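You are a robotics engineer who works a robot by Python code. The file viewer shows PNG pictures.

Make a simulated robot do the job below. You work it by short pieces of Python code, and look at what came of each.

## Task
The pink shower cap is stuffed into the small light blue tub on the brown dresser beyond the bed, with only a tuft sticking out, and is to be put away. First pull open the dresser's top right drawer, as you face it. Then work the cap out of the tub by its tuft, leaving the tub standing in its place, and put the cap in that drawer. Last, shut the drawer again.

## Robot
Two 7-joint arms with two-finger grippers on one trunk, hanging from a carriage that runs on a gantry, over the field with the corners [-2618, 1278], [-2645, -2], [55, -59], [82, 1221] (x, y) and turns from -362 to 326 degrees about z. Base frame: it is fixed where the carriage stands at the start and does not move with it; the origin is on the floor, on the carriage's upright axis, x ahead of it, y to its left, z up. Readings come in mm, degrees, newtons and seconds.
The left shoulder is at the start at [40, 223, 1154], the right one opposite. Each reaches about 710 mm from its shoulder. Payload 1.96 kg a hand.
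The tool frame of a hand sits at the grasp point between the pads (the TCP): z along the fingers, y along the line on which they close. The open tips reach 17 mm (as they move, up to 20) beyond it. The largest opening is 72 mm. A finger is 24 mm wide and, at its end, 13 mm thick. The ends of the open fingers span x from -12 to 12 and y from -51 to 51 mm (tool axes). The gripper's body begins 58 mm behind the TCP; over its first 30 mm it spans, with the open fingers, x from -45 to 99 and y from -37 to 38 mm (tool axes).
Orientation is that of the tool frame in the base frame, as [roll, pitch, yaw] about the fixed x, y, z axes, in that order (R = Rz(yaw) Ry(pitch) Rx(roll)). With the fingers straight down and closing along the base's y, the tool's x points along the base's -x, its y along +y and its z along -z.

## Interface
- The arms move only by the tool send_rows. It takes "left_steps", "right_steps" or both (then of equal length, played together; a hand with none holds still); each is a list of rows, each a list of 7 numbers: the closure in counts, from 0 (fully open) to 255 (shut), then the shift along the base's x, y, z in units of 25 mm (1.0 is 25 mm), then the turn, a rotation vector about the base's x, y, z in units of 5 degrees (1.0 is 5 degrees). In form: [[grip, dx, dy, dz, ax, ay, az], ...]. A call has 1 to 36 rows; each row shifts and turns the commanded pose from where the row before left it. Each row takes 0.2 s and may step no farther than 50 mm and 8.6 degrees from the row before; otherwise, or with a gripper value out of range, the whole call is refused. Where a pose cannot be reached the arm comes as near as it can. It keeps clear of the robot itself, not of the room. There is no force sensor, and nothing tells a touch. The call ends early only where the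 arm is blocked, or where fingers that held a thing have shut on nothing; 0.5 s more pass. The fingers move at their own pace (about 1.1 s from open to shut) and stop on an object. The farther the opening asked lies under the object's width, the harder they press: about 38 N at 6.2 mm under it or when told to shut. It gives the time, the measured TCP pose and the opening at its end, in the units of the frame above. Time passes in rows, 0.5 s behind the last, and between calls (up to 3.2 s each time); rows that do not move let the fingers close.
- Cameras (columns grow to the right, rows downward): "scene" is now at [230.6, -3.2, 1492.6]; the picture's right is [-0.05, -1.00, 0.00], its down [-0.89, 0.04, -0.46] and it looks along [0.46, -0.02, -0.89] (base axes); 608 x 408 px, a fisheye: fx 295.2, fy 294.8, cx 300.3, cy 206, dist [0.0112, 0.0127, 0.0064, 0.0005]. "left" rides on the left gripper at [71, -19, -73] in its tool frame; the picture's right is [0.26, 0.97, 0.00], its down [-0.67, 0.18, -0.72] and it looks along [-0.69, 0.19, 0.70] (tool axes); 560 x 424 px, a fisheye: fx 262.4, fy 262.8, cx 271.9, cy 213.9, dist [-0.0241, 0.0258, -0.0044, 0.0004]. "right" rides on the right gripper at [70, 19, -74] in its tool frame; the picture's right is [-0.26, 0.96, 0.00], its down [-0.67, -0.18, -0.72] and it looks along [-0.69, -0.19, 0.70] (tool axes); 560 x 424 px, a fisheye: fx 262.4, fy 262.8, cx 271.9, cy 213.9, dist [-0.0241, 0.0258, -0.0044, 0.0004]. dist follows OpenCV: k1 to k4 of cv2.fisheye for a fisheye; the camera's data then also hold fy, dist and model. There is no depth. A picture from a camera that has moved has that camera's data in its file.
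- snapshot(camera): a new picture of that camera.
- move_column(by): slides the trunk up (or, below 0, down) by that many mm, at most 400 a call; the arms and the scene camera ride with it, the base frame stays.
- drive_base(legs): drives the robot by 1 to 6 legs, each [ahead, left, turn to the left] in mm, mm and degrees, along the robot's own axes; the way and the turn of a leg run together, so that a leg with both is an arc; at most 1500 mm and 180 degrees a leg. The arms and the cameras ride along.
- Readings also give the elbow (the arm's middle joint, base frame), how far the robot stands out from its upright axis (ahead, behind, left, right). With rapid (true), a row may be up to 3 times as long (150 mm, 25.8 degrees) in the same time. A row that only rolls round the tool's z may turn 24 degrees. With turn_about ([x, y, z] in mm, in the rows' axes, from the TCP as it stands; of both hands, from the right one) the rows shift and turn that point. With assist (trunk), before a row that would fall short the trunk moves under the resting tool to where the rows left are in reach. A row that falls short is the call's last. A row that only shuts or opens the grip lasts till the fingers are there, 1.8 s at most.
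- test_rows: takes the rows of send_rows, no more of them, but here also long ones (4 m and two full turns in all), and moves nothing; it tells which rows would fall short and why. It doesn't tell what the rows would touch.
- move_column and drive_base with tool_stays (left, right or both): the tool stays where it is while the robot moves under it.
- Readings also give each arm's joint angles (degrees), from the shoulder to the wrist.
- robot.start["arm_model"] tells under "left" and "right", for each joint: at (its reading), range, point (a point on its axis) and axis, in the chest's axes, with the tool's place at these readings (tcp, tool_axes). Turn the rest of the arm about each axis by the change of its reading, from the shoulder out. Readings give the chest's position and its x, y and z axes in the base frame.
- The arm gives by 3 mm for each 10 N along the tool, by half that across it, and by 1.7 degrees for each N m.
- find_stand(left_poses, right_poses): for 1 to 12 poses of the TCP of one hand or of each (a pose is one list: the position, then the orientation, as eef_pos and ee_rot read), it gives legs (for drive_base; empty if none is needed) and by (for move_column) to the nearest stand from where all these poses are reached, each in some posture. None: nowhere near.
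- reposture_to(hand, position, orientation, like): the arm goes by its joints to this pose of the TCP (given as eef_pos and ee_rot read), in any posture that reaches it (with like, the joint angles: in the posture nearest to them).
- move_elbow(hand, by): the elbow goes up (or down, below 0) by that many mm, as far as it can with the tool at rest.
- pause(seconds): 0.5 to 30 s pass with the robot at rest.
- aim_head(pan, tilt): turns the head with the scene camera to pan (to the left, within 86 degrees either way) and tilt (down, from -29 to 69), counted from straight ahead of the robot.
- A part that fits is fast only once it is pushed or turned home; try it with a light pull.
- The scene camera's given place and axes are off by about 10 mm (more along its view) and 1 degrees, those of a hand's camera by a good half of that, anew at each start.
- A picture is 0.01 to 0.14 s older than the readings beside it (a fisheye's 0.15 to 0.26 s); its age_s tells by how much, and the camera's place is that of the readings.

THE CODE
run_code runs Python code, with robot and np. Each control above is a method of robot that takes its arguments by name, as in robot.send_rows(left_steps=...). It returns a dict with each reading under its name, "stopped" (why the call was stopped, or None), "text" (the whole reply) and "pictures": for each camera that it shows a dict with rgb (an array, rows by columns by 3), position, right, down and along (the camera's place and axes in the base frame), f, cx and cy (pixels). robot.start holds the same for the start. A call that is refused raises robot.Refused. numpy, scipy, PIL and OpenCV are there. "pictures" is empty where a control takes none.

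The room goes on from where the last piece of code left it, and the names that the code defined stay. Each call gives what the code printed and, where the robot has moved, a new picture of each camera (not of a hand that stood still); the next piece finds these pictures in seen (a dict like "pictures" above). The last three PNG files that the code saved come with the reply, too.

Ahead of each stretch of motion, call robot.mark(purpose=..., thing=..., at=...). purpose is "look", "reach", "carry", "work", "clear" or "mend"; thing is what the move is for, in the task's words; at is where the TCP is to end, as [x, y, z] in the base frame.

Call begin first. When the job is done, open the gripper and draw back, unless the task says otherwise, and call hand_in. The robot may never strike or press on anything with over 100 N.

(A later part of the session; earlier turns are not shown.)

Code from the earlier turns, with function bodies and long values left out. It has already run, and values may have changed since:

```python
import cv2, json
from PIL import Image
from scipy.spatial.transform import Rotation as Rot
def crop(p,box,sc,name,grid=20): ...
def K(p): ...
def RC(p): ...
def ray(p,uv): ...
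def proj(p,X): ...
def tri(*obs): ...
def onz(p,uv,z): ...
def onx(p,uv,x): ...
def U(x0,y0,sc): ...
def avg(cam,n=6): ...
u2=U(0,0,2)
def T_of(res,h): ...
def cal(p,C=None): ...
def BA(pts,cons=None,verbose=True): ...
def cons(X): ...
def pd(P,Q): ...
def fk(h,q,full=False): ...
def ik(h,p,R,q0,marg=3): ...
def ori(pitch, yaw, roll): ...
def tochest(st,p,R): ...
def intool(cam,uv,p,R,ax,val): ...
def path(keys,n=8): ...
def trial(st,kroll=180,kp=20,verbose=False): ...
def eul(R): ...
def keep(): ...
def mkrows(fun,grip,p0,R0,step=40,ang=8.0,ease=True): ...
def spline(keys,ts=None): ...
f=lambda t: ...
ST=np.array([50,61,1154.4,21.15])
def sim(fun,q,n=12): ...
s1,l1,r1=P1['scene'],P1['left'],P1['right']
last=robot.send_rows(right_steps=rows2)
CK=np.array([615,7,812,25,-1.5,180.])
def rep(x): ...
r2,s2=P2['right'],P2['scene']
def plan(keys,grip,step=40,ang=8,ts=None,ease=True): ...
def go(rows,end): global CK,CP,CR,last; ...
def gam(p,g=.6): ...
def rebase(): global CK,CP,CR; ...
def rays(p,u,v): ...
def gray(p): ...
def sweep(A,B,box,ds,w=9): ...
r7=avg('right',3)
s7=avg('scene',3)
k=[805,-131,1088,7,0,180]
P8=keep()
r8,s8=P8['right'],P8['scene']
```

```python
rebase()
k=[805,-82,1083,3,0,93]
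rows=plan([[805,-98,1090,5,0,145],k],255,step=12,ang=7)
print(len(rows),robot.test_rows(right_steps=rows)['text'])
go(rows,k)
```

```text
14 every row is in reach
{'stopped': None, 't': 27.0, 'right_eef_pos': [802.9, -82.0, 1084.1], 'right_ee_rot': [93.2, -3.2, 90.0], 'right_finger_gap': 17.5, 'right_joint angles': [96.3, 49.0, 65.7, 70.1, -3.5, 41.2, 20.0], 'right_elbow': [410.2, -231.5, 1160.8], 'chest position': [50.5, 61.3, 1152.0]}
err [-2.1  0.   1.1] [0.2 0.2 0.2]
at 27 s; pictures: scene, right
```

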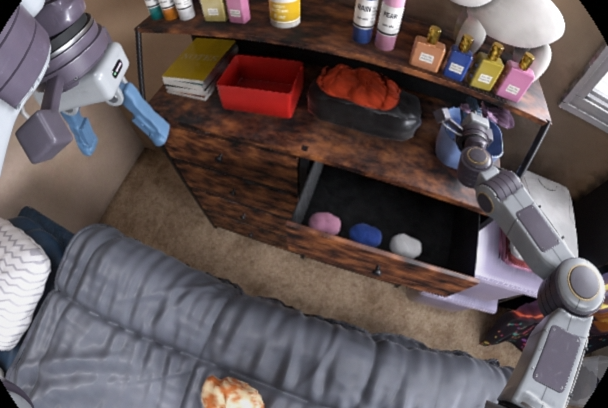

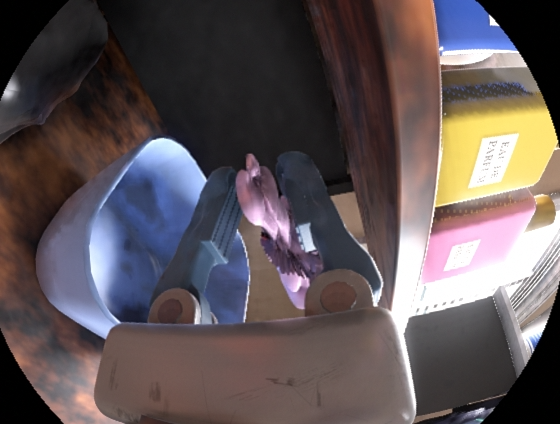

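```python
P9=keep(); r9,s9=P9['right'],P9['scene']
crop(gam(r9,.7),(130,90,450,380),3,'a.png',20)
crop(gam(s9,.8),(415,75,545,195),8,'b.png',10)
```

```text
at 27 s; pictures: a.png, b.png
```

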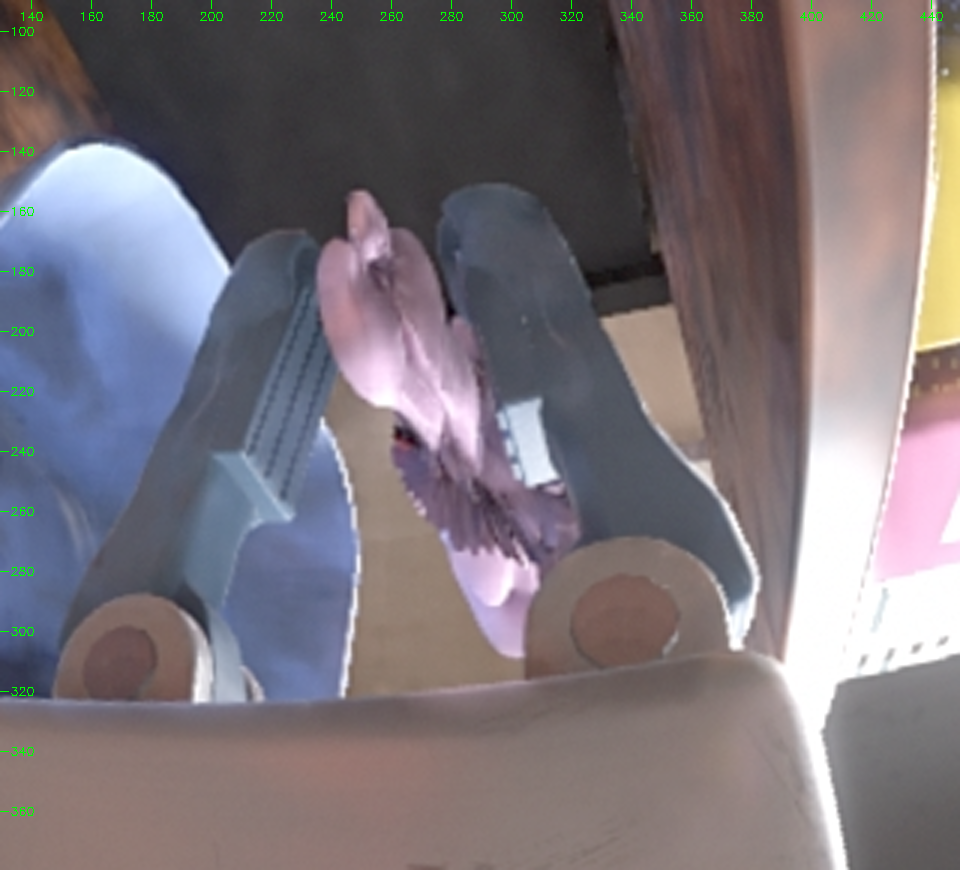

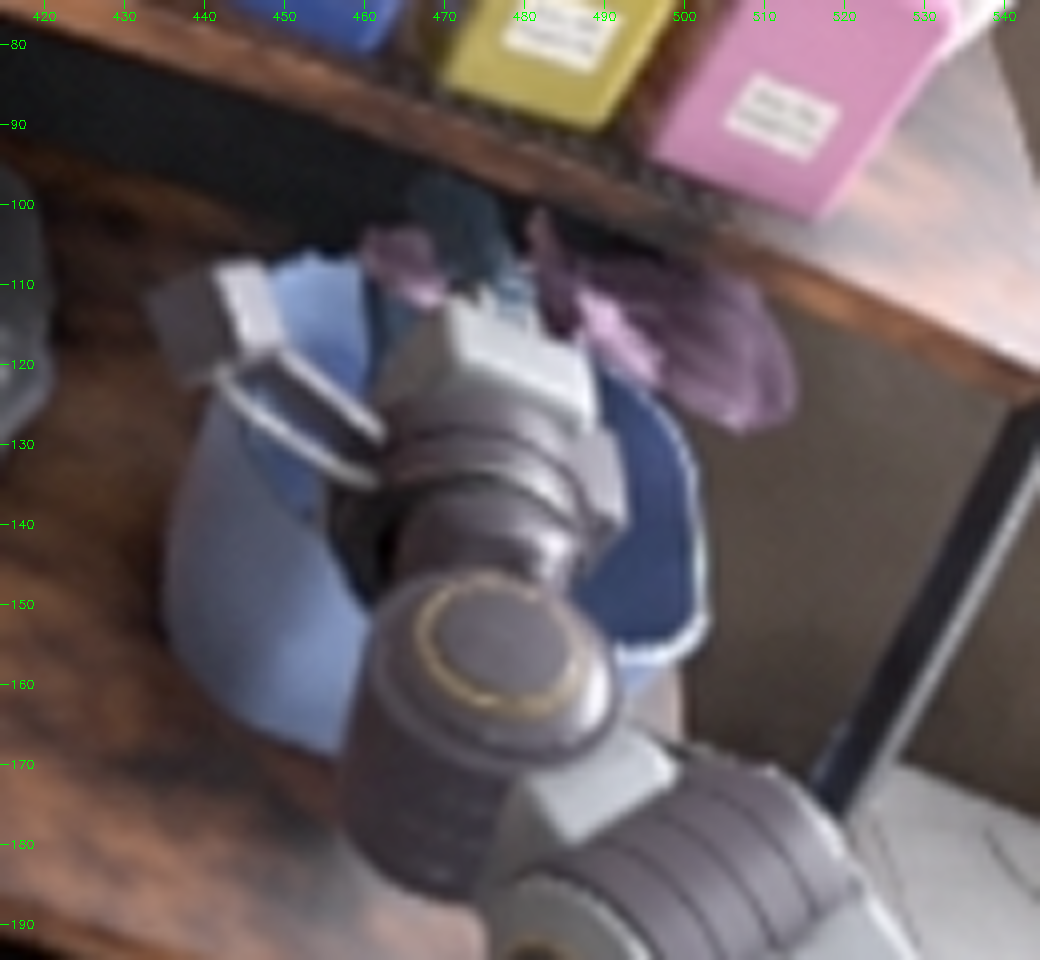

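```python
rebase()
keysA=[[715,-68,1080,6,0,91],[625,-55,1025,36,0,90],[603,-50,925,58,0,90]]
keysB=[[630,-50,850,58,0,90],[692,-50,750,58,0,90]]
rows=plan(keysA+keysB,255,step=25); print(len(rows),robot.test_rows(right_steps=rows)['text'])
fun=spline([CK.tolist()]+keysA+keysB); q=last['right_joint angles']
Rz=Rot.from_euler('z',ST[3],degrees=True).as_matrix()
for i,t in enumerate(np.linspace(0,1,37)):
    q,e=ik('right',*tochest(ST,*fun(t)),q); Pj=fk('right',q,True)[2]@Rz.T+ST[:3]
    if i%3==0: print(fun(t)[0],q.round(0),round(e,1),Pj[3],Pj[4],Pj[5])
```

```text
22 every row is in reach
[ 802.9  -82.  1084.1] [96. 49. 66. 70. -4. 41. 20.] 0.0 [ 410.3 -231.  1163.7] [ 578.8 -126.  1109.2] [ 630.1  -82.  1093.2]
[ 753.8  -74.1 1082.9] [100.  56.  64.  88.  -4.  52.  16.] 0.0 [ 395.1 -261.6 1170.1] [ 539.3 -126.9 1111.4] [ 581.2  -74.1 1094.8]
[ 713.5  -67.8 1079.8] [101.  61.  65. 101.   0.  59.  16.] 0.0 [ 383.2 -280.3 1171.5] [ 507.5 -125.2 1117.6] [ 541.5  -67.8 1098.3]
[ 679.7  -63.  1070.7] [ 98.  64.  76. 109.  23.  62.  28.] 0.1 [ 376.2 -290.5 1167.1] [ 485.3 -117.7 1142. ] [ 510.7  -63.1 1107.4]
[ 650.3  -59.  1053.5] [ 94.  61.  91. 112.  59.  58.  53.] 0.0 [ 384.3 -279.4 1164. ] [ 475.2  -95.1 1177.4] [ 490.6  -59.  1120.1]
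[ 628.7  -55.7 1031.1] [ 94.  58.  94. 111.  76.  49.  66.] 0.0 [ 393.  -265.5 1166.9] [ 473.2  -77.5 1191.8] [ 484.6  -55.7 1126.8]
[ 615.2  -52.9 1000.2] [ 93.  55.  95. 108.  80.  40.  68.] 0.0 [ 398.3 -256.3 1164.5] [ 482.1  -69.7 1187.8] [ 491.4  -52.9 1121. ]
[605.3 -50.6 955.1] [ 89.  53.  94. 102.  79.  32.  66.] 0.0 [ 403.2 -247.1 1153.5] [ 500.6  -66.  1164.5] [ 506.4  -50.6 1097.1]
[604.6 -50.  910.8] [84. 52. 91. 98. 73. 33. 62.] 0.0 [ 404.  -244.  1136.2] [ 510.4  -68.  1124.5] [ 513.   -50.  1057.5]
[621.7 -50.  867.4] [79. 50. 89. 90. 62. 34. 53.] 0.0 [ 405.6 -235.8 1117.6] [ 526.   -73.2 1079.5] [ 530.   -50.  1014.1]
[641.6 -50.  826.4] [75. 46. 86. 79. 51. 32. 46.] 0.0 [ 408.3 -220.3 1099.6] [ 541.1  -75.9 1037. ] [549.9 -50.  973.2]
[664.8 -50.  787.3] [71. 40. 83. 64. 42. 27. 38.] 0.0 [ 411.2 -194.1 1079.9] [557.  -74.7 996.9] [573.1 -50.  934. ]
[692. -50. 750.] [67. 28. 82. 41. 35. 17. 31.] 0.1 [ 409.7 -146.  1054.7] [573.8 -67.2 958.7] [600.2 -50.  896.8]
at 27 s; pictures: scene
```

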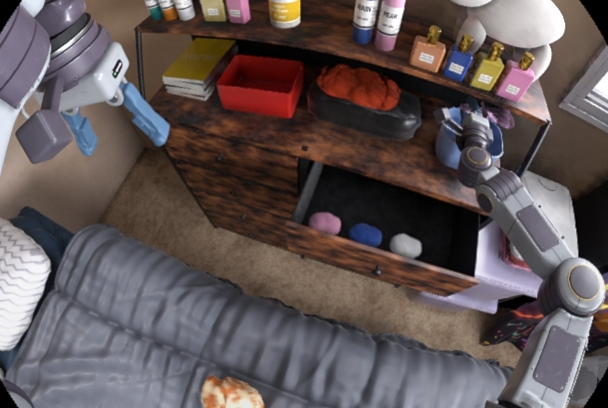

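```python
keysA=[[715,-68,1080,5,0,91],[625,-55,1022,29,0,90],[605,-50,910,56,0,90]]
rows=plan(keysA,255,step=25); print(len(rows),robot.test_rows(right_steps=rows)['text'])
robot.mark(purpose="carry",thing="pink shower cap, into the top right drawer",at=[692,-50,750])
go(rows,keysA[-1])
```

```text
14 every row is in reach
{'stopped': None, 't': 30.2, 'right_eef_pos': [606.5, -49.0, 909.6], 'right_ee_rot': [145.7, 0.1, 90.1], 'right_finger_gap': 17.0, 'right_joint angles': [85.8, 52.7, 87.2, 99.1, 69.0, 34.7, 62.1], 'right_elbow': [402.9, -246.0, 1138.1], 'chest position': [51.0, 61.4, 1153.5]}
err [ 1.5  1.  -0.4] [-0.1 -0.3  0.1]
at 30 s; pictures: scene, right
```

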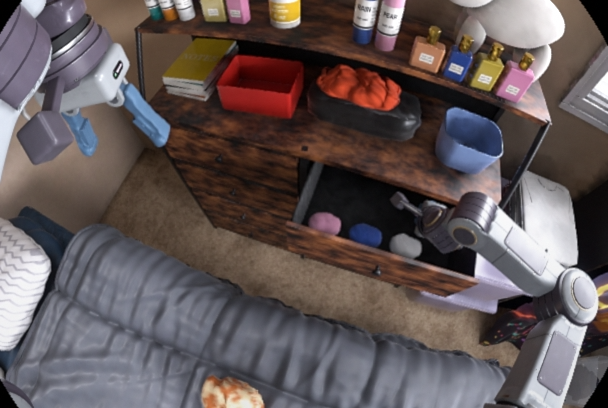

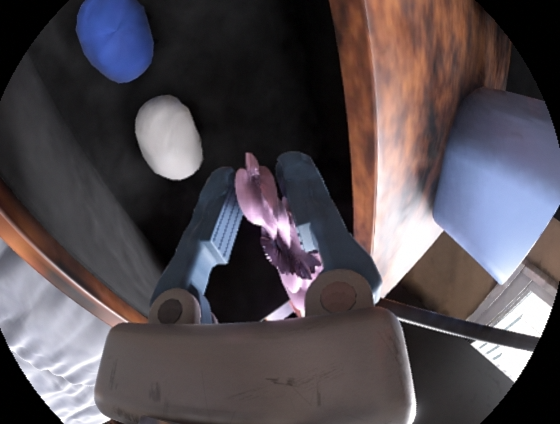

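```python
P10=keep(); r10,s10=P10['right'],P10['scene']
crop(gam(r10,.7),(0,0,560,424),2,'a.png',40)
crop(gam(s10,.7),(330,90,530,300),5,'b.png',10)
l10=avg('left',3); l10['cam']='left'
crop(gam(l10,.7),(0,0,200,170),5,'c.png',10)
```

```text
left 0.6905691342484634 [ 320.   315.  1377.9]
at 30 s; pictures: a.png, b.png, c.png
```

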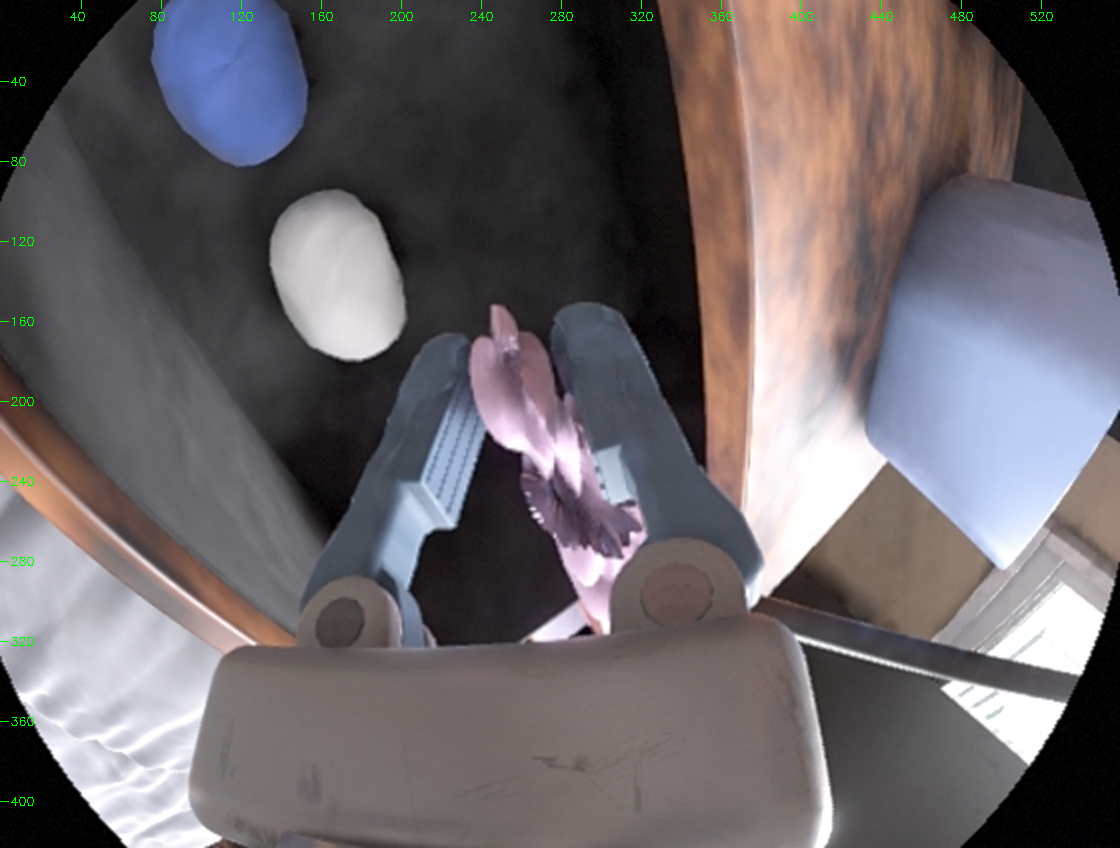

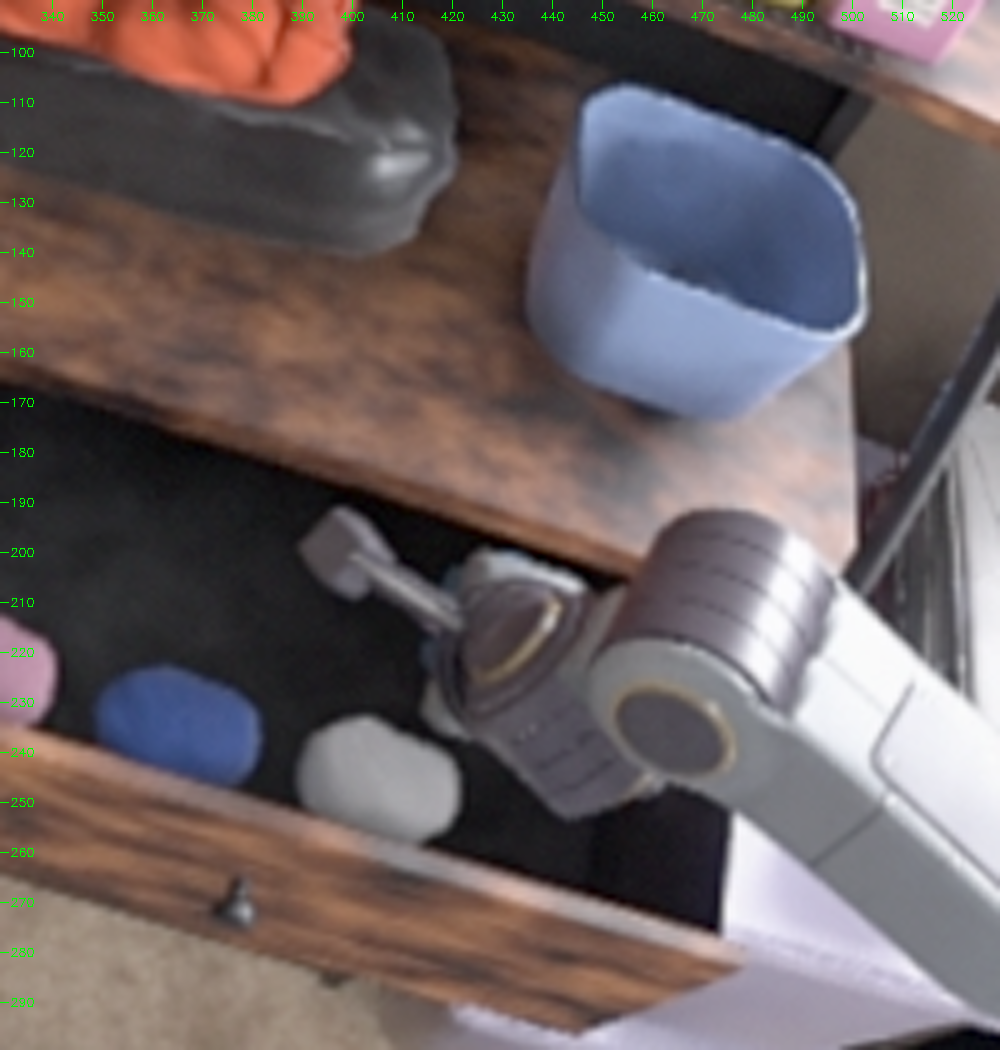

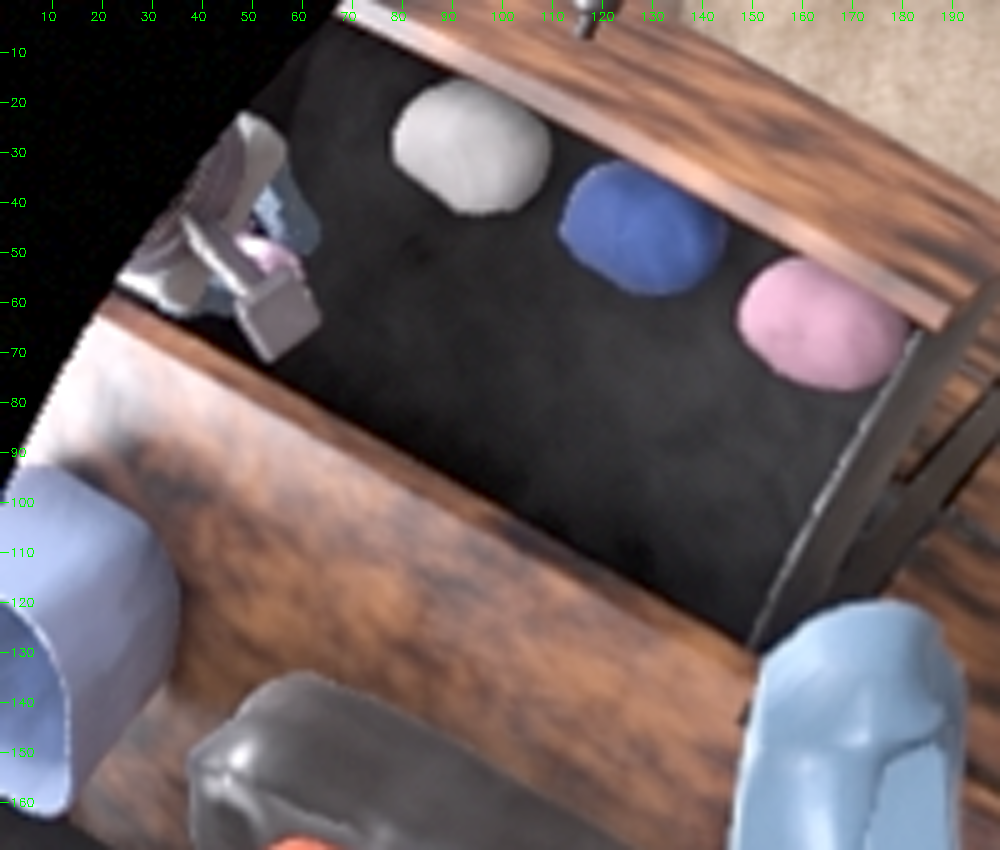

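```python
R10,S10=cal(r10),cal(s10); b_=U(330,90,5)
print('white',tri((R10,u2(338,275)),(S10,b_(379,783))))
print('floor/front',[onx(R10,u2(*q),511) for q in [(60,120),(160,315),(325,530)]])
print('front inner top',[onz(R10,u2(*q),885) for q in [(0,412),(250,640)]])
print('top edge',[onz(R10,u2(*q),917) for q in [(735,30),(752,250),(748,480)]],'low',[onx(R10,u2(*q),676) for q in [(665,30),(697,250),(706,450)]])
print('white outline',[onz(R10,u2(*q),722) for q in [(270,255),(375,215),(405,300),(355,360)]])
print('knob',onz(S10,b_(236,908),794))
```

```text
white (array([602.4, -66.5, 729.7]), array([1.1, 1.1]))
floor/front [array([511. ,  81.9, 669.5]), array([511. , -39.3, 701.6]), array([ 511. , -209.5,  720.3])]
front inner top [array([521.3,   4.7, 885. ]), array([518.4, -83.2, 885. ])]
top edge [array([669.7,   9.1, 917. ]), array([668. , -38.1, 917. ]), array([ 667.5, -118.9,  917. ])] low [array([676. ,   8.8, 892.8]), array([676. , -49.8, 891.7]), array([ 676. , -133.9,  888.8])]
white outline [array([578.3, -42.1, 722. ]), array([633.5, -51.9, 722. ]), array([ 628.7, -102.8,  722. ]), array([ 588.9, -117.9,  722. ])]
knob [489.   11.3 794. ]
at 30 s; pictures: none, as the robot has not moved
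```

```python
rebase()
keysB=[[635,-47,838,57,0,90],[690,-45,752,57,0,90]]
rows=plan(keysB,255,step=18)+[[170,0,0,0,0,0,0],[125,0,0,0,0,0,0],[75,0,0,0,0,0,0]]
print(len(rows),robot.test_rows(right_steps=rows)['text'])
go(rows,keysB[-1])
```

```text
14 every row is in reach
{'stopped': None, 't': 33.8, 'right_eef_pos': [689.5, -45.7, 751.9], 'right_ee_rot': [147.5, 0.0, 90.1], 'right_finger_gap': 51.3, 'right_joint angles': [67.9, 28.6, 77.9, 42.7, 34.1, 17.0, 34.9], 'right_elbow': [411.6, -145.4, 1059.4], 'chest position': [50.9, 61.3, 1153.6]}
err [-0.5 -0.7 -0.1] [-0.   0.5  0.1]
at 34 s; pictures: scene, right
```

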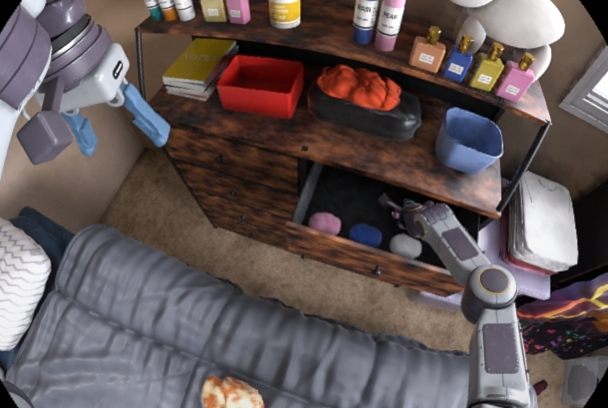

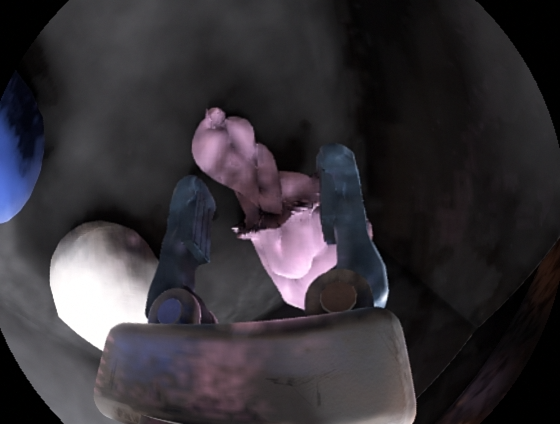

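```python
P11=keep(); rebase()
for rl in (90,120,150):
    f_=lambda a:90+(rl-90)*a
    keysC=[[634,-45,838,57,0,90],[565,-28,925,52,0,f_(.3)],[490,0,935,43,0,f_(.7)],[460,10,890,36,0,f_(1)],[470,10,848,33,0,rl]]
    rows=plan(keysC+[[664,6,848,33,0,rl]],75,step=28); print(rl,len(rows),robot.test_rows(right_steps=rows)['text'])
    sim(spline([CK.tolist()]+keysC+[[664,6,848,33,0,rl]]),last['right_joint angles'],10)
```

```text
90 23 right hand would fall short: row 14 (row 14: joint 5, 7 at its end (1 is at the shoulder); short by 8.0 mm and 1.0 degrees; another posture of the arm reaches the last pose; with assist the robot looks for a place from which the rows are in reach)
[689.5 -45.7 751.9] [68. 29. 78. 44. 34. 18. 35.] 0.0
[658.5 -45.5 802.1] [74. 41. 80. 70. 44. 29. 43.] 0.0
[625.4 -44.4 851.1] [79. 48. 84. 88. 56. 34. 53.] 0.0
[591.2 -36.1 904.9] [ 85.  51.  88. 103.  72.  38.  68.] 0.0
[547.2 -22.  928.9] [ 95.  47.  77. 117.  81.  41.  91.] 0.0
[491.1  -0.4 935. ] [115.  20.  48. 132.  81.  40. 135.] 0.1
[460.  10. 888.] [109. -12.  30. 129.  81.  41. 169.] 5.1
[477.  10. 848.] [ 99. -14.  24. 117.  81.  46. 169.] 3.5
[516.3   9.3 848. ] [102.  -9.  21. 112.  69.  49. 154.] 0.0
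[579.    7.9 848. ] [105.  -3.  14. 102.  46.  45. 131.] 0.0
[664.   6. 848.] [103.  -1.   6.  83.  27.  33. 114.] 0.0
120 23 right hand would fall short: row 13, 14 (row 13: joint 5, 7 at its end (1 is at the shoulder); short by 25.0 mm and 5.0 degrees; another posture of the arm reaches the last pose; with assist the robot looks for a place from which the rows are in reach)
[689.5 -45.7 751.9] [68. 29. 78. 44. 34. 18. 35.] 0.0
[658.4 -45.5 802.3] [74. 41. 80. 70. 44. 29. 43.] 0.0
[625.2 -44.4 851.4] [79. 48. 84. 88. 56. 35. 53.] 0.0
[590.8 -36.  905.4] [ 84.  51.  88. 103.  72.  39.  73.] 0.0
[546.4 -21.7 929.1] [ 96.  47.  77. 118.  81.  41. 103.] 0.2
[490.4  -0.1 935. ] [115.  20.  47. 132.  81.  40. 156.] 0.2
[460.   10.  888.8] [105.  15.  44. 128.  81.  51. 169.] 31.6
[476.8  10.  848. ] [ 94.  13.  41. 117.  81.  60. 169.] 25.5
[515.9   9.3 848. ] [ 94.  11.  40. 110.  81.  60. 169.] 2.9
[578.8   8.  848. ] [100.  15.  32. 101.  53.  55. 142.] 0.0
[664.   6. 848.] [100.  14.  23.  82.  31.  40. 125.] 0.0
150 24 right hand would fall short: row 12, 13, 14, 15 (row 12: joint 5, 7 at its end (1 is at the shoulder); short by 7.0 mm and 3.0 degrees; another posture of the arm reaches the last pose; with assist the robot looks for a place from which the rows are in reach)
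[689.5 -45.7 751.9] [68. 29. 78. 44. 34. 18. 35.] 0.0
[653.6 -45.4 809.5] [75. 43. 81. 73. 45. 30. 44.] 0.0
[614.3 -42.5 868.3] [80. 50. 86. 93. 61. 36. 59.] 0.0
[572.1 -30.2 921.9] [ 84.  51.  91. 109.  80.  41.  92.] 0.0
[529.5 -15.4 931.6] [103.  42.  67. 122.  81.  41. 131.] 0.1
[491.9  -0.7 935. ] [113.  26.  51. 131.  81.  40. 169.] 6.1
[465.3   8.3 911.9] [ 97.  39.  62. 132.  81.  57. 169.] 41.4
[467.   10.  851.7] [ 34.  41. 116. 122.  67.  99. 122.] 0.1
[501.8   9.6 848. ] [ 48.  41. 105. 114.  75.  91. 135.] 0.0
[568.    8.2 848. ] [ 84.  35.  60. 104.  53.  69. 143.] 0.1
[664.   6. 848.] [ 91.  29.  47.  82.  30.  49. 129.] 0.1
at 34 s; pictures: scene
```

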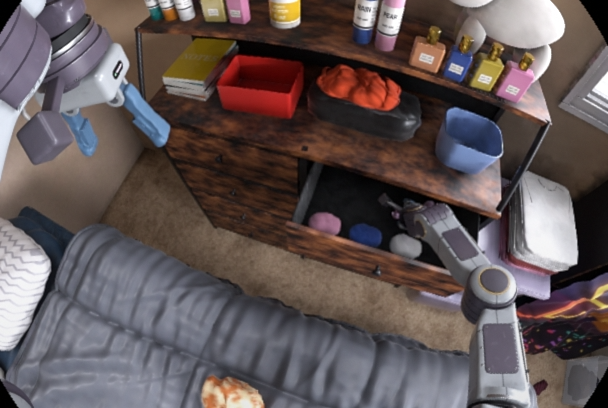

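```python
for yw,pt in ((20,33),(30,33)):
    keysC=[[634,-45,838,57,0,90],[565,-28,925,50,yw*.4,92],[490,0,935,41,yw*.8,96],[460,10,890,35,yw,100],[468,10,845,pt,yw,100]]
    rows=plan(keysC+[[664,6,845,pt,yw,100]],75,step=28); print(yw,len(rows),robot.test_rows(right_steps=rows)['text'])
    sim(spline([CK.tolist()]+keysC+[[664,6,845,pt,yw,100]]),last['right_joint angles'],10)
    R=ori(pt,yw,100); print('x-extents tip',max((R@[a,b,17])[0] for a in(-7,7) for b in(-9,9)),'housing',max((R@[a,b,-58])[0] for a in(-25,25) for b in(-37,37)),'cam',max((R@[a,b,-58])[0] for a in(50,99) for b in(-5,45)))
```

```text
20 23 right hand would fall short: row 14 (row 14: joint 5, 7 at its end (1 is at the shoulder); short by 6.0 mm and 1.0 degrees; another posture of the arm reaches the last pose; with assist the robot looks for a place from which the rows are in reach)
[689.5 -45.7 751.9] [68. 29. 78. 44. 34. 18. 35.] 0.0
[658.3 -45.5 802.5] [74. 41. 80. 70. 44. 29. 43.] 0.0
[624.9 -44.3 851.9] [79. 49. 84. 88. 56. 35. 53.] 0.0
[590.3 -35.8 906. ] [ 84.  54.  87. 105.  67.  39.  62.] 0.0
[545.5 -21.4 929.2] [ 86.  56.  87. 121.  73.  46.  73.] 0.0
[489.6   0.2 935. ] [ 94.  49.  74. 136.  81.  57.  99.] 0.2
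[460.1  10.  885.1] [ 90.  35.  56. 134.  81.  78. 119.] 0.2
[474.2  10.  845. ] [ 99.   5.  23. 124.  63.  75. 143.] 0.1
[512.2   9.3 845. ] [106. -18.  -1. 120.  30.  66. 142.] 0.0
[576.3   7.9 845. ] [105. -20. -17. 108.   2.  56. 128.] 0.0
[664.   6. 845.] [ 99. -15. -28.  86. -10.  42. 124.] 0.0
x-extents tip 20.20392057546999 housing -18.664425425423318 cam -32.75356094339801
30 23 every row is in reach
[689.5 -45.7 751.9] [68. 29. 78. 44. 34. 18. 35.] 0.0
[658.3 -45.5 802.5] [74. 41. 80. 70. 44. 29. 43.] 0.0
[624.9 -44.3 851.9] [79. 49. 84. 88. 56. 34. 53.] 0.0
[590.3 -35.8 906. ] [ 85.  55.  87. 106.  64.  38.  59.] 0.0
[545.5 -21.4 929.2] [ 85.  60.  87. 122.  65.  44.  62.] 0.0
[489.6   0.2 935. ] [ 82.  63.  86. 137.  59.  55.  62.] 0.1
[460.1  10.  885.1] [ 58.  67.  69. 136. -35.  58. -19.] 0.1
[474.2  10.  845. ] [ 53.  62.  67. 125. -42.  51. -21.] 0.0
[512.2   9.3 845. ] [ 59.  63.  71. 120. -25.  47.  -7.] 0.0
[576.3   7.9 845. ] [ 64.  61.  75. 107.  -9.  39.   6.] 0.0
[664.   6. 845.] [68. 52. 79. 84.  1. 24. 13.] 0.0
x-extents tip 20.182729717129845 housing -11.464310797093752 cam -37.841101021384524
at 34 s; pictures: scene
```

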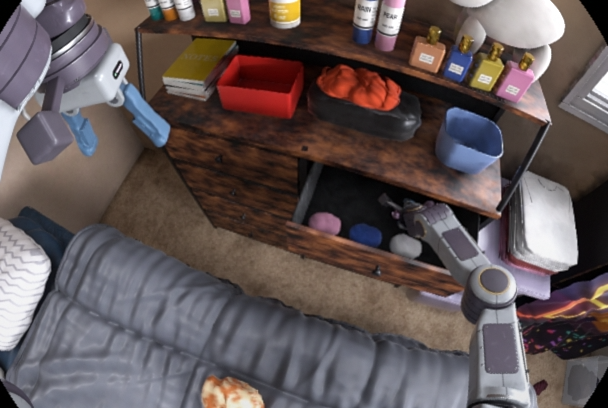

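```python
keysC=[[634,-45,838,57,0,90],[565,-28,925,49,14,91],[490,0,935,41,27,93],[460,10,890,39,32,95],[468,10,843,39,32,95]]
rows=plan(keysC,lambda u:75+180*np.clip((u-.45)/.35,0,1),step=28)
t=robot.test_rows(right_steps=rows+[[255,1,-.02,0,0,0,0]]*8)['text']; print(len(rows),t)
sim(spline([CK.tolist()]+keysC+[[664,6,843,39,32,95]]),last['right_joint angles'],10)
R=ori(39,32,95); print('x-extents tip',max((R@[a,b,17])[0] for a in(-7,7) for b in(-9,9)),'housing',max((R@[a,b,-58])[0] for a in(-25,25) for b in(-37,37)))
if t.startswith('every'):
    robot.mark(purpose="reach",thing="front of the top right drawer",at=keysC[-1][:3])
    go(rows,keysC[-1])
```

```text
16 every row is in reach
[689.5 -45.7 751.9] [68. 29. 78. 44. 34. 18. 35.] 0.0
[658.2 -45.5 802.7] [74. 41. 80. 70. 44. 29. 43.] 0.0
[624.7 -44.3 852.2] [79. 49. 84. 88. 56. 35. 53.] 0.0
[590.  -35.7 906.4] [ 84.  56.  86. 107.  63.  38.  56.] 0.0
[544.7 -21.1 929.4] [ 85.  63.  86. 124.  60.  44.  55.] 0.0
[488.9   0.4 934.9] [ 81.  67.  85. 138.  50.  53.  48.] 0.1
[460.2  10.  883.8] [ 63.  70.  75. 136.  -5.  57.  -1.] 0.0
[473.8  10.  843. ] [ 58.  65.  72. 127. -17.  52.  -9.] 0.0
[511.6   9.3 843. ] [ 62.  65.  75. 120.  -4.  47.   1.] 0.0
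[575.9   7.9 843. ] [ 66.  61.  79. 107.   6.  36.   8.] 0.0
[664.   6. 843.] [69. 52. 82. 82. 12. 20.  9.] 0.0
x-extents tip 19.774326877247432 housing -4.810209979300511
{'stopped': None, 't': 37.6, 'right_eef_pos': [466.3, 9.3, 841.8], 'right_ee_rot': [129.0, -3.9, 118.7], 'right_finger_gap': 0.0, 'right_joint angles': [56.5, 64.9, 70.4, 127.8, -21.8, 53.0, -12.9], 'right_elbow': [350.0, -303.4, 1072.1], 'chest position': [51.0, 61.3, 1153.7]}
err [-1.7 -0.7 -1.2] [ 0.1 -0.1 -0.2]
at 38 s; pictures: scene, right
```

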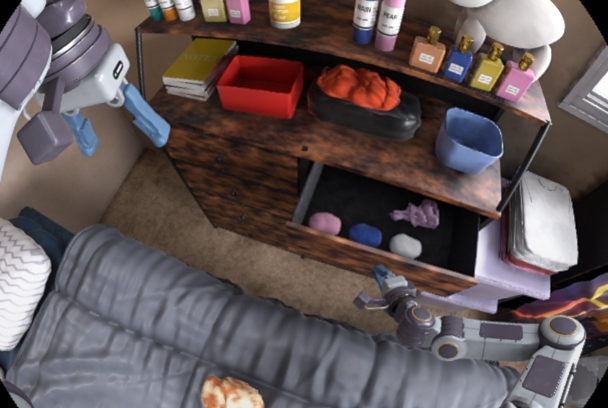

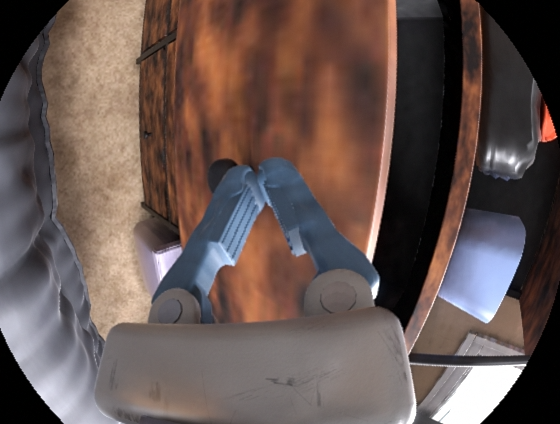

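```python
P12=keep(); rebase()
k=[650,5.5,840,34,22,95]
rows=plan([k],255,step=13)+[[255,d/25,0,0,0,0,0] for d in (6,4,3,2)]
t=robot.test_rows(right_steps=rows)['text']; print(len(rows),t)
k[0]=665
if t.startswith('every'):
    robot.mark(purpose="work",thing="the top right drawer, pushed shut",at=k[:3])
    go(rows,k)
```

```text
20 every row is in reach
{'stopped': None, 't': 41.9, 'right_eef_pos': [653.9, 5.1, 841.2], 'right_ee_rot': [124.1, -4.2, 109.6], 'right_finger_gap': 0.0, 'right_joint angles': [65.7, 51.2, 81.5, 86.7, 3.4, 34.0, 11.4], 'right_elbow': [390.2, -247.7, 1073.2], 'chest position': [47.2, 60.4, 1154.7]}
err [-11.1  -0.4   1.2] [0.1 0.  0.4]
at 42 s; pictures: scene, right
```

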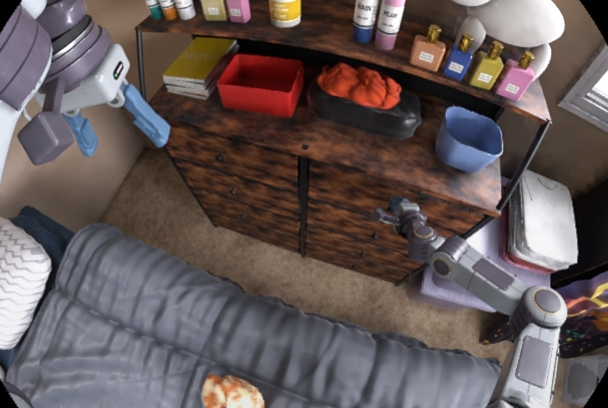

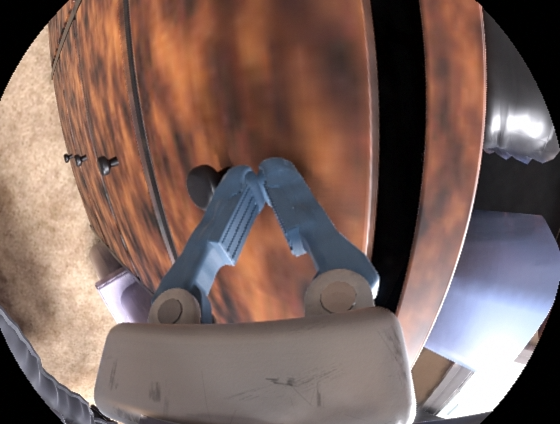

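```python
P13=keep(); s13=avg('scene',3); s13['cam']='scene'; l13=avg('left',3); l13['cam']='left'
def pair(a,b,box,sc,name):
    x0,y0,x1,y1=box
    im=np.concatenate([cv2.resize(np.ascontiguousarray(gam(p,.8)['rgb'][y0:y1,x0:x1]),None,fx=sc,fy=sc,interpolation=cv2.INTER_CUBIC) for p in (a,b)],0); Image.fromarray(im).save(name)
pair(s1,s13,(270,135,510,255),5,'a.png'); pair(l1,l13,(10,30,230,150),5,'b.png')
crop(gam(P13['right'],.8),(0,0,560,424),2,'c.png',40)
def shift(a,b,box):
    x0,y0,x1,y1=box; w=np.array([[1,0,x0],[0,1,y0]],np.float32)
    cc,w=cv2.findTransformECC(gray(a)[y0:y1,x0:x1].copy(),gray(b),w,cv2.MOTION_TRANSLATION,(3,100,1e-5),None,1); return round(cc,2),(w[:,2]-[x0,y0]).round(2).tolist()
print('scene drawer',shift(s1,s13,(315,175,360,198)),'left drawer',shift(s1,s13,(245,158,292,183)),'2nd',shift(s1,s13,(312,212,350,226)),'top',shift(s1,s13,(315,138,365,156)))
print('left cam drawer',shift(l1,l13,(105,88,150,108)),'2nd',shift(l1,l13,(135,58,175,72)),'top',shift(l1,l13,(50,108,100,130)),'leftdr',shift(l1,l13,(200,120,240,150)))
```

```text
scene 0.5355733010536099 [ 264.1  141.  1493. ]
left 1.2361783285896784 [ 317.5  314.  1376.1]
scene drawer (0.82, [-0.85, -1.94]) left drawer (0.96, [-1.14, -1.58]) 2nd (0.98, [-0.9, -1.6]) top (0.99, [-1.22, -1.67])
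Traceback (most recent call last):
  File "code40", line 12, in <module>
    print('left cam drawer',shift(l1,l13,(105,88,150,108)),'2nd',shift(l1,l13,(135,58,175,72)),'top',shift(l1,l13,(50,108,100,130)),'leftdr',shift(l1,l13,(200,120,240,150)))
                                                                 ~~~~~^^^^^^^^^^^^^^^^^^^^^^^^
  File "code40", line 10, in shift
    cc,w=cv2.findTransformECC(gray(a)[y0:y1,x0:x1].copy(),gray(b),w,cv2.MOTION_TRANSLATION,(3,100,1e-5),None,1); return round(cc,2),(w[:,2]-[x0,y0]).round(2).tolist()
         ~~~~~~~~~~~~~~~~~~~~^^^^^^^^^^^^^^^^^^^^^^^^^^^^^^^^^^^^^^^^^^^^^^^^^^^^^^^^^^^^^^^^^^^^^^^^^^^^^^^^^^
cv2.error: OpenCV(4.12.0) /io/opencv/modules/video/src/ecc.cpp:589: error: (-7:Iterations do not converge) The algorithm stopped before its convergence. The correlation is going to be minimized. Images may be uncorrelated or non-overlapped in function 'findTransformECC'
at 42 s; pictures: a.png, b.png, c.png
```

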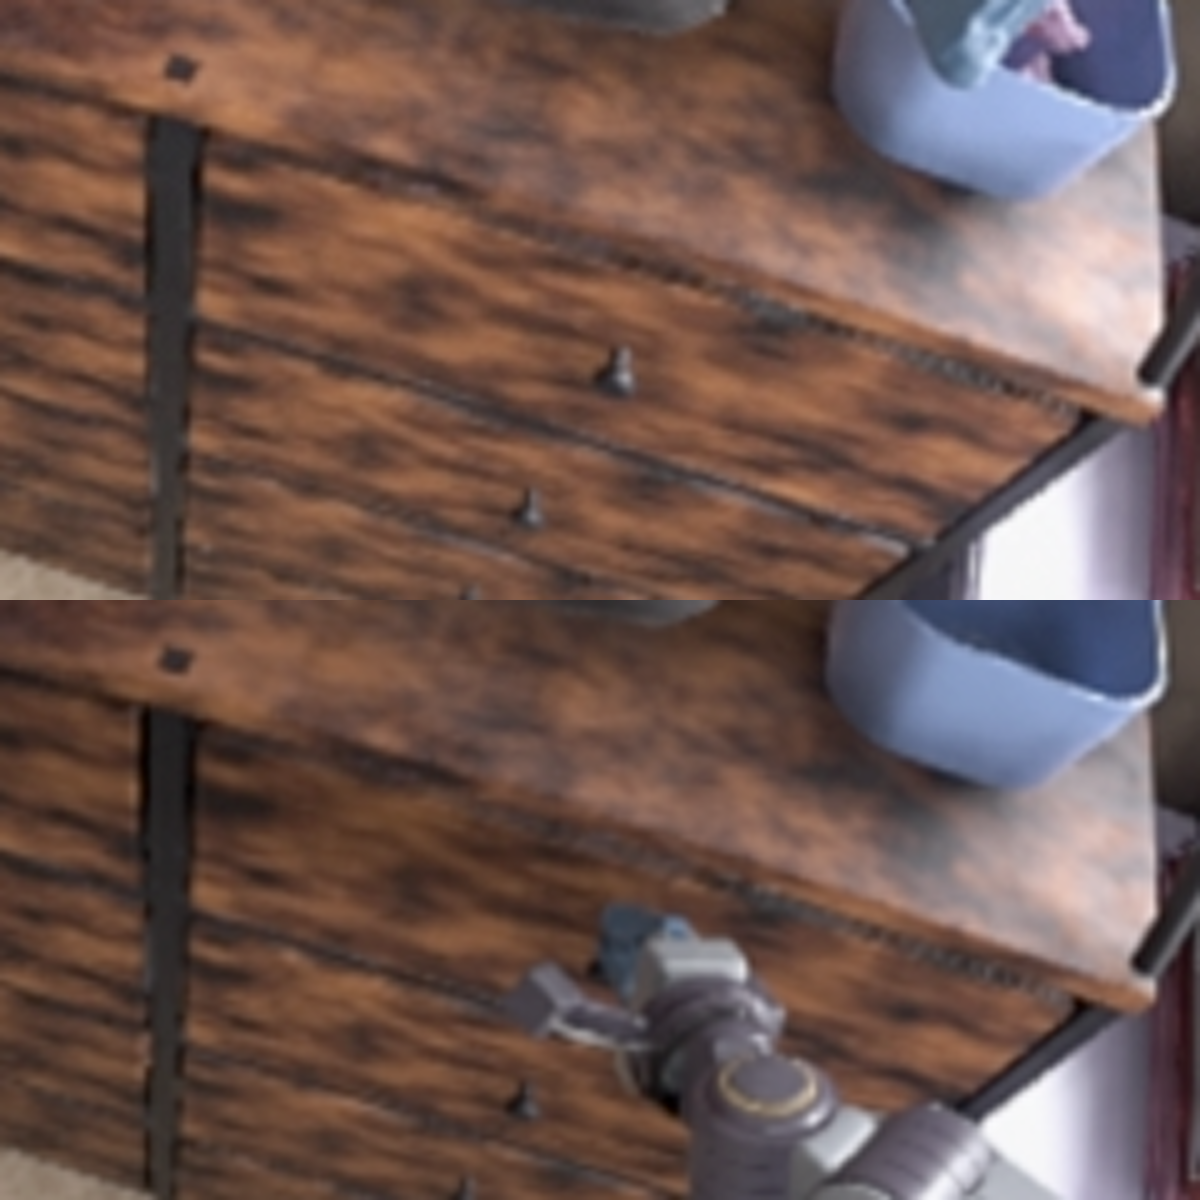

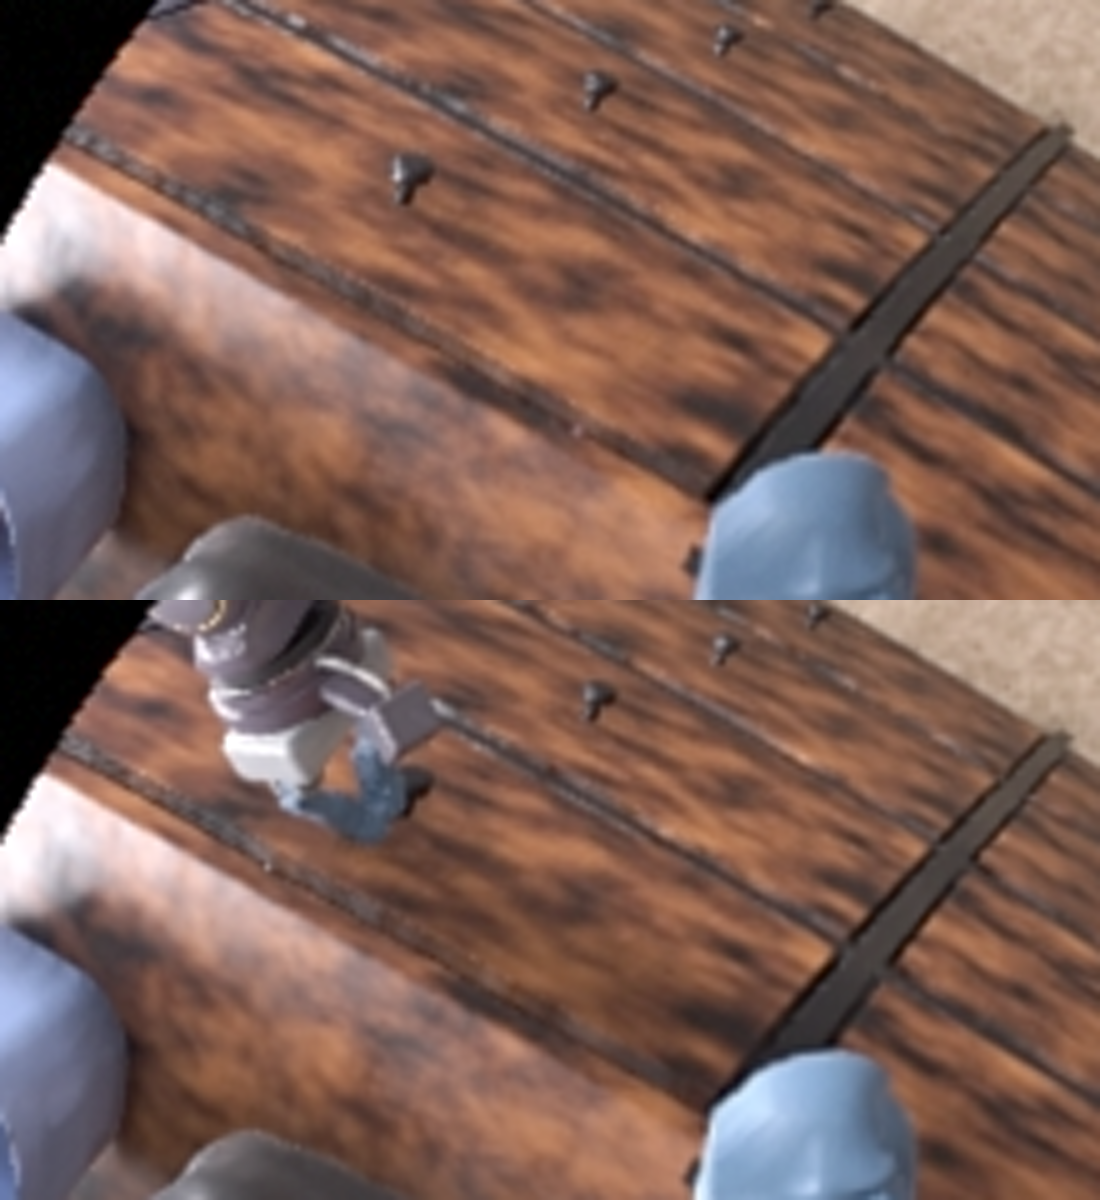

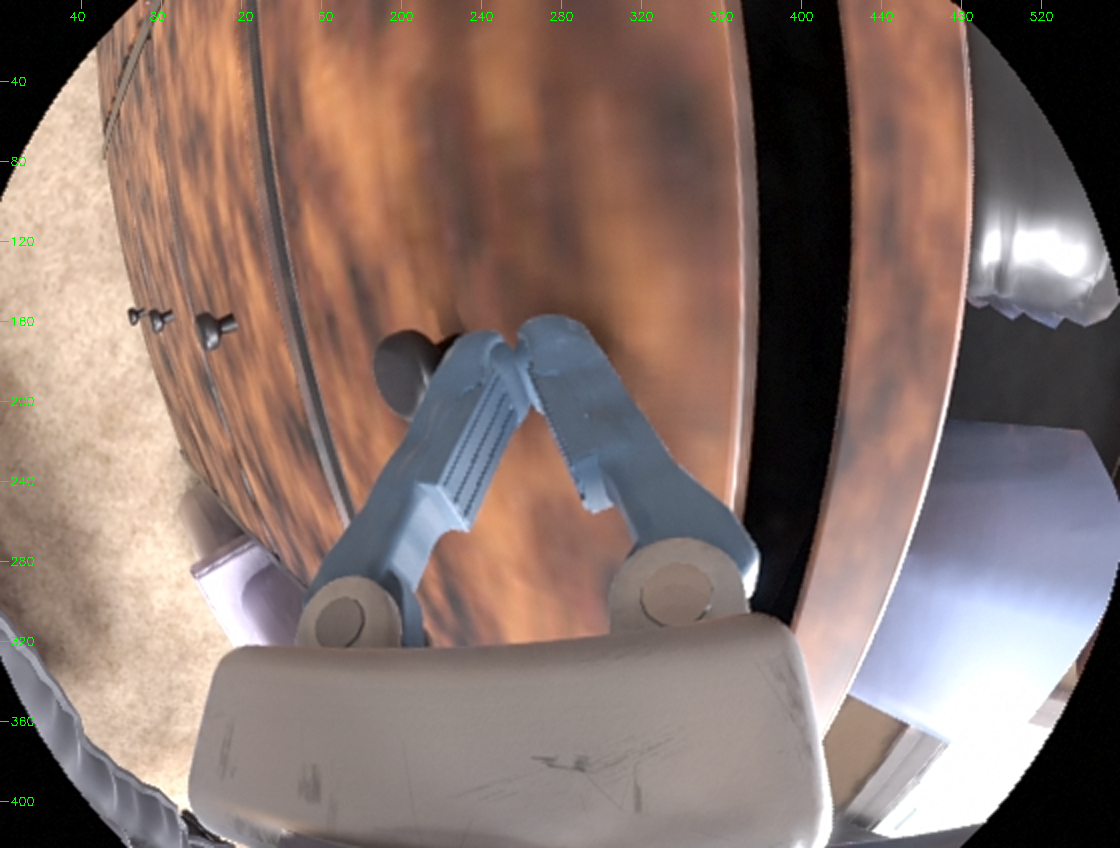

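```python
rebase()
k=[530,-20,910,36,24,95]
rows=plan([k],lambda u:255*(1-np.clip((u-.2)/.3,0,1)),step=28)
t=robot.test_rows(right_steps=rows)['text']; print(len(rows),t)
if t.startswith('every'):
    robot.mark(purpose="clear",thing="the top right drawer",at=k[:3])
    go(rows,k)
s14=avg('scene',3); l14=avg('left',3)
pair(s1,s14,(270,135,510,255),5,'a.png'); pair(s2,s14,(130,0,570,200),2.6,'b.png')
for n,b in [('drawer knob',(383,198,405,220)),('drawer',(420,212,460,232)),('2nd knob',(365,228,386,246)),('top',(315,138,365,156)),('tub',(432,152,495,178))]: print(n,shift(s1,s14,b))
```

```text
7 every row is in reach
{'stopped': None, 't': 43.8, 'right_eef_pos': [543.1, -20.4, 911.8], 'right_ee_rot': [125.9, -3.9, 110.9], 'right_finger_gap': 71.9, 'right_joint angles': [69.8, 72.0, 83.9, 126.2, 15.5, 50.8, 17.7], 'right_elbow': [345.8, -319.2, 1114.7], 'chest position': [49.7, 61.5, 1155.2]}
err [13.1 -0.4  1.8] [-0.1 -0.2 -0.2]
scene 0.5345958358916645 [ 266.5  141.1 1492.9]
left 2.6640397340274915 [ 319.9  314.4 1378.5]
drawer knob (0.95, [-1.17, -0.47])
drawer (0.94, [0.17, -0.48])
2nd knob (0.91, [-0.87, -0.27])
top (1.0, [-1.49, -0.36])
tub (0.99, [-1.04, -0.77])
at 44 s; pictures: scene, right, a.png, b.png
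```

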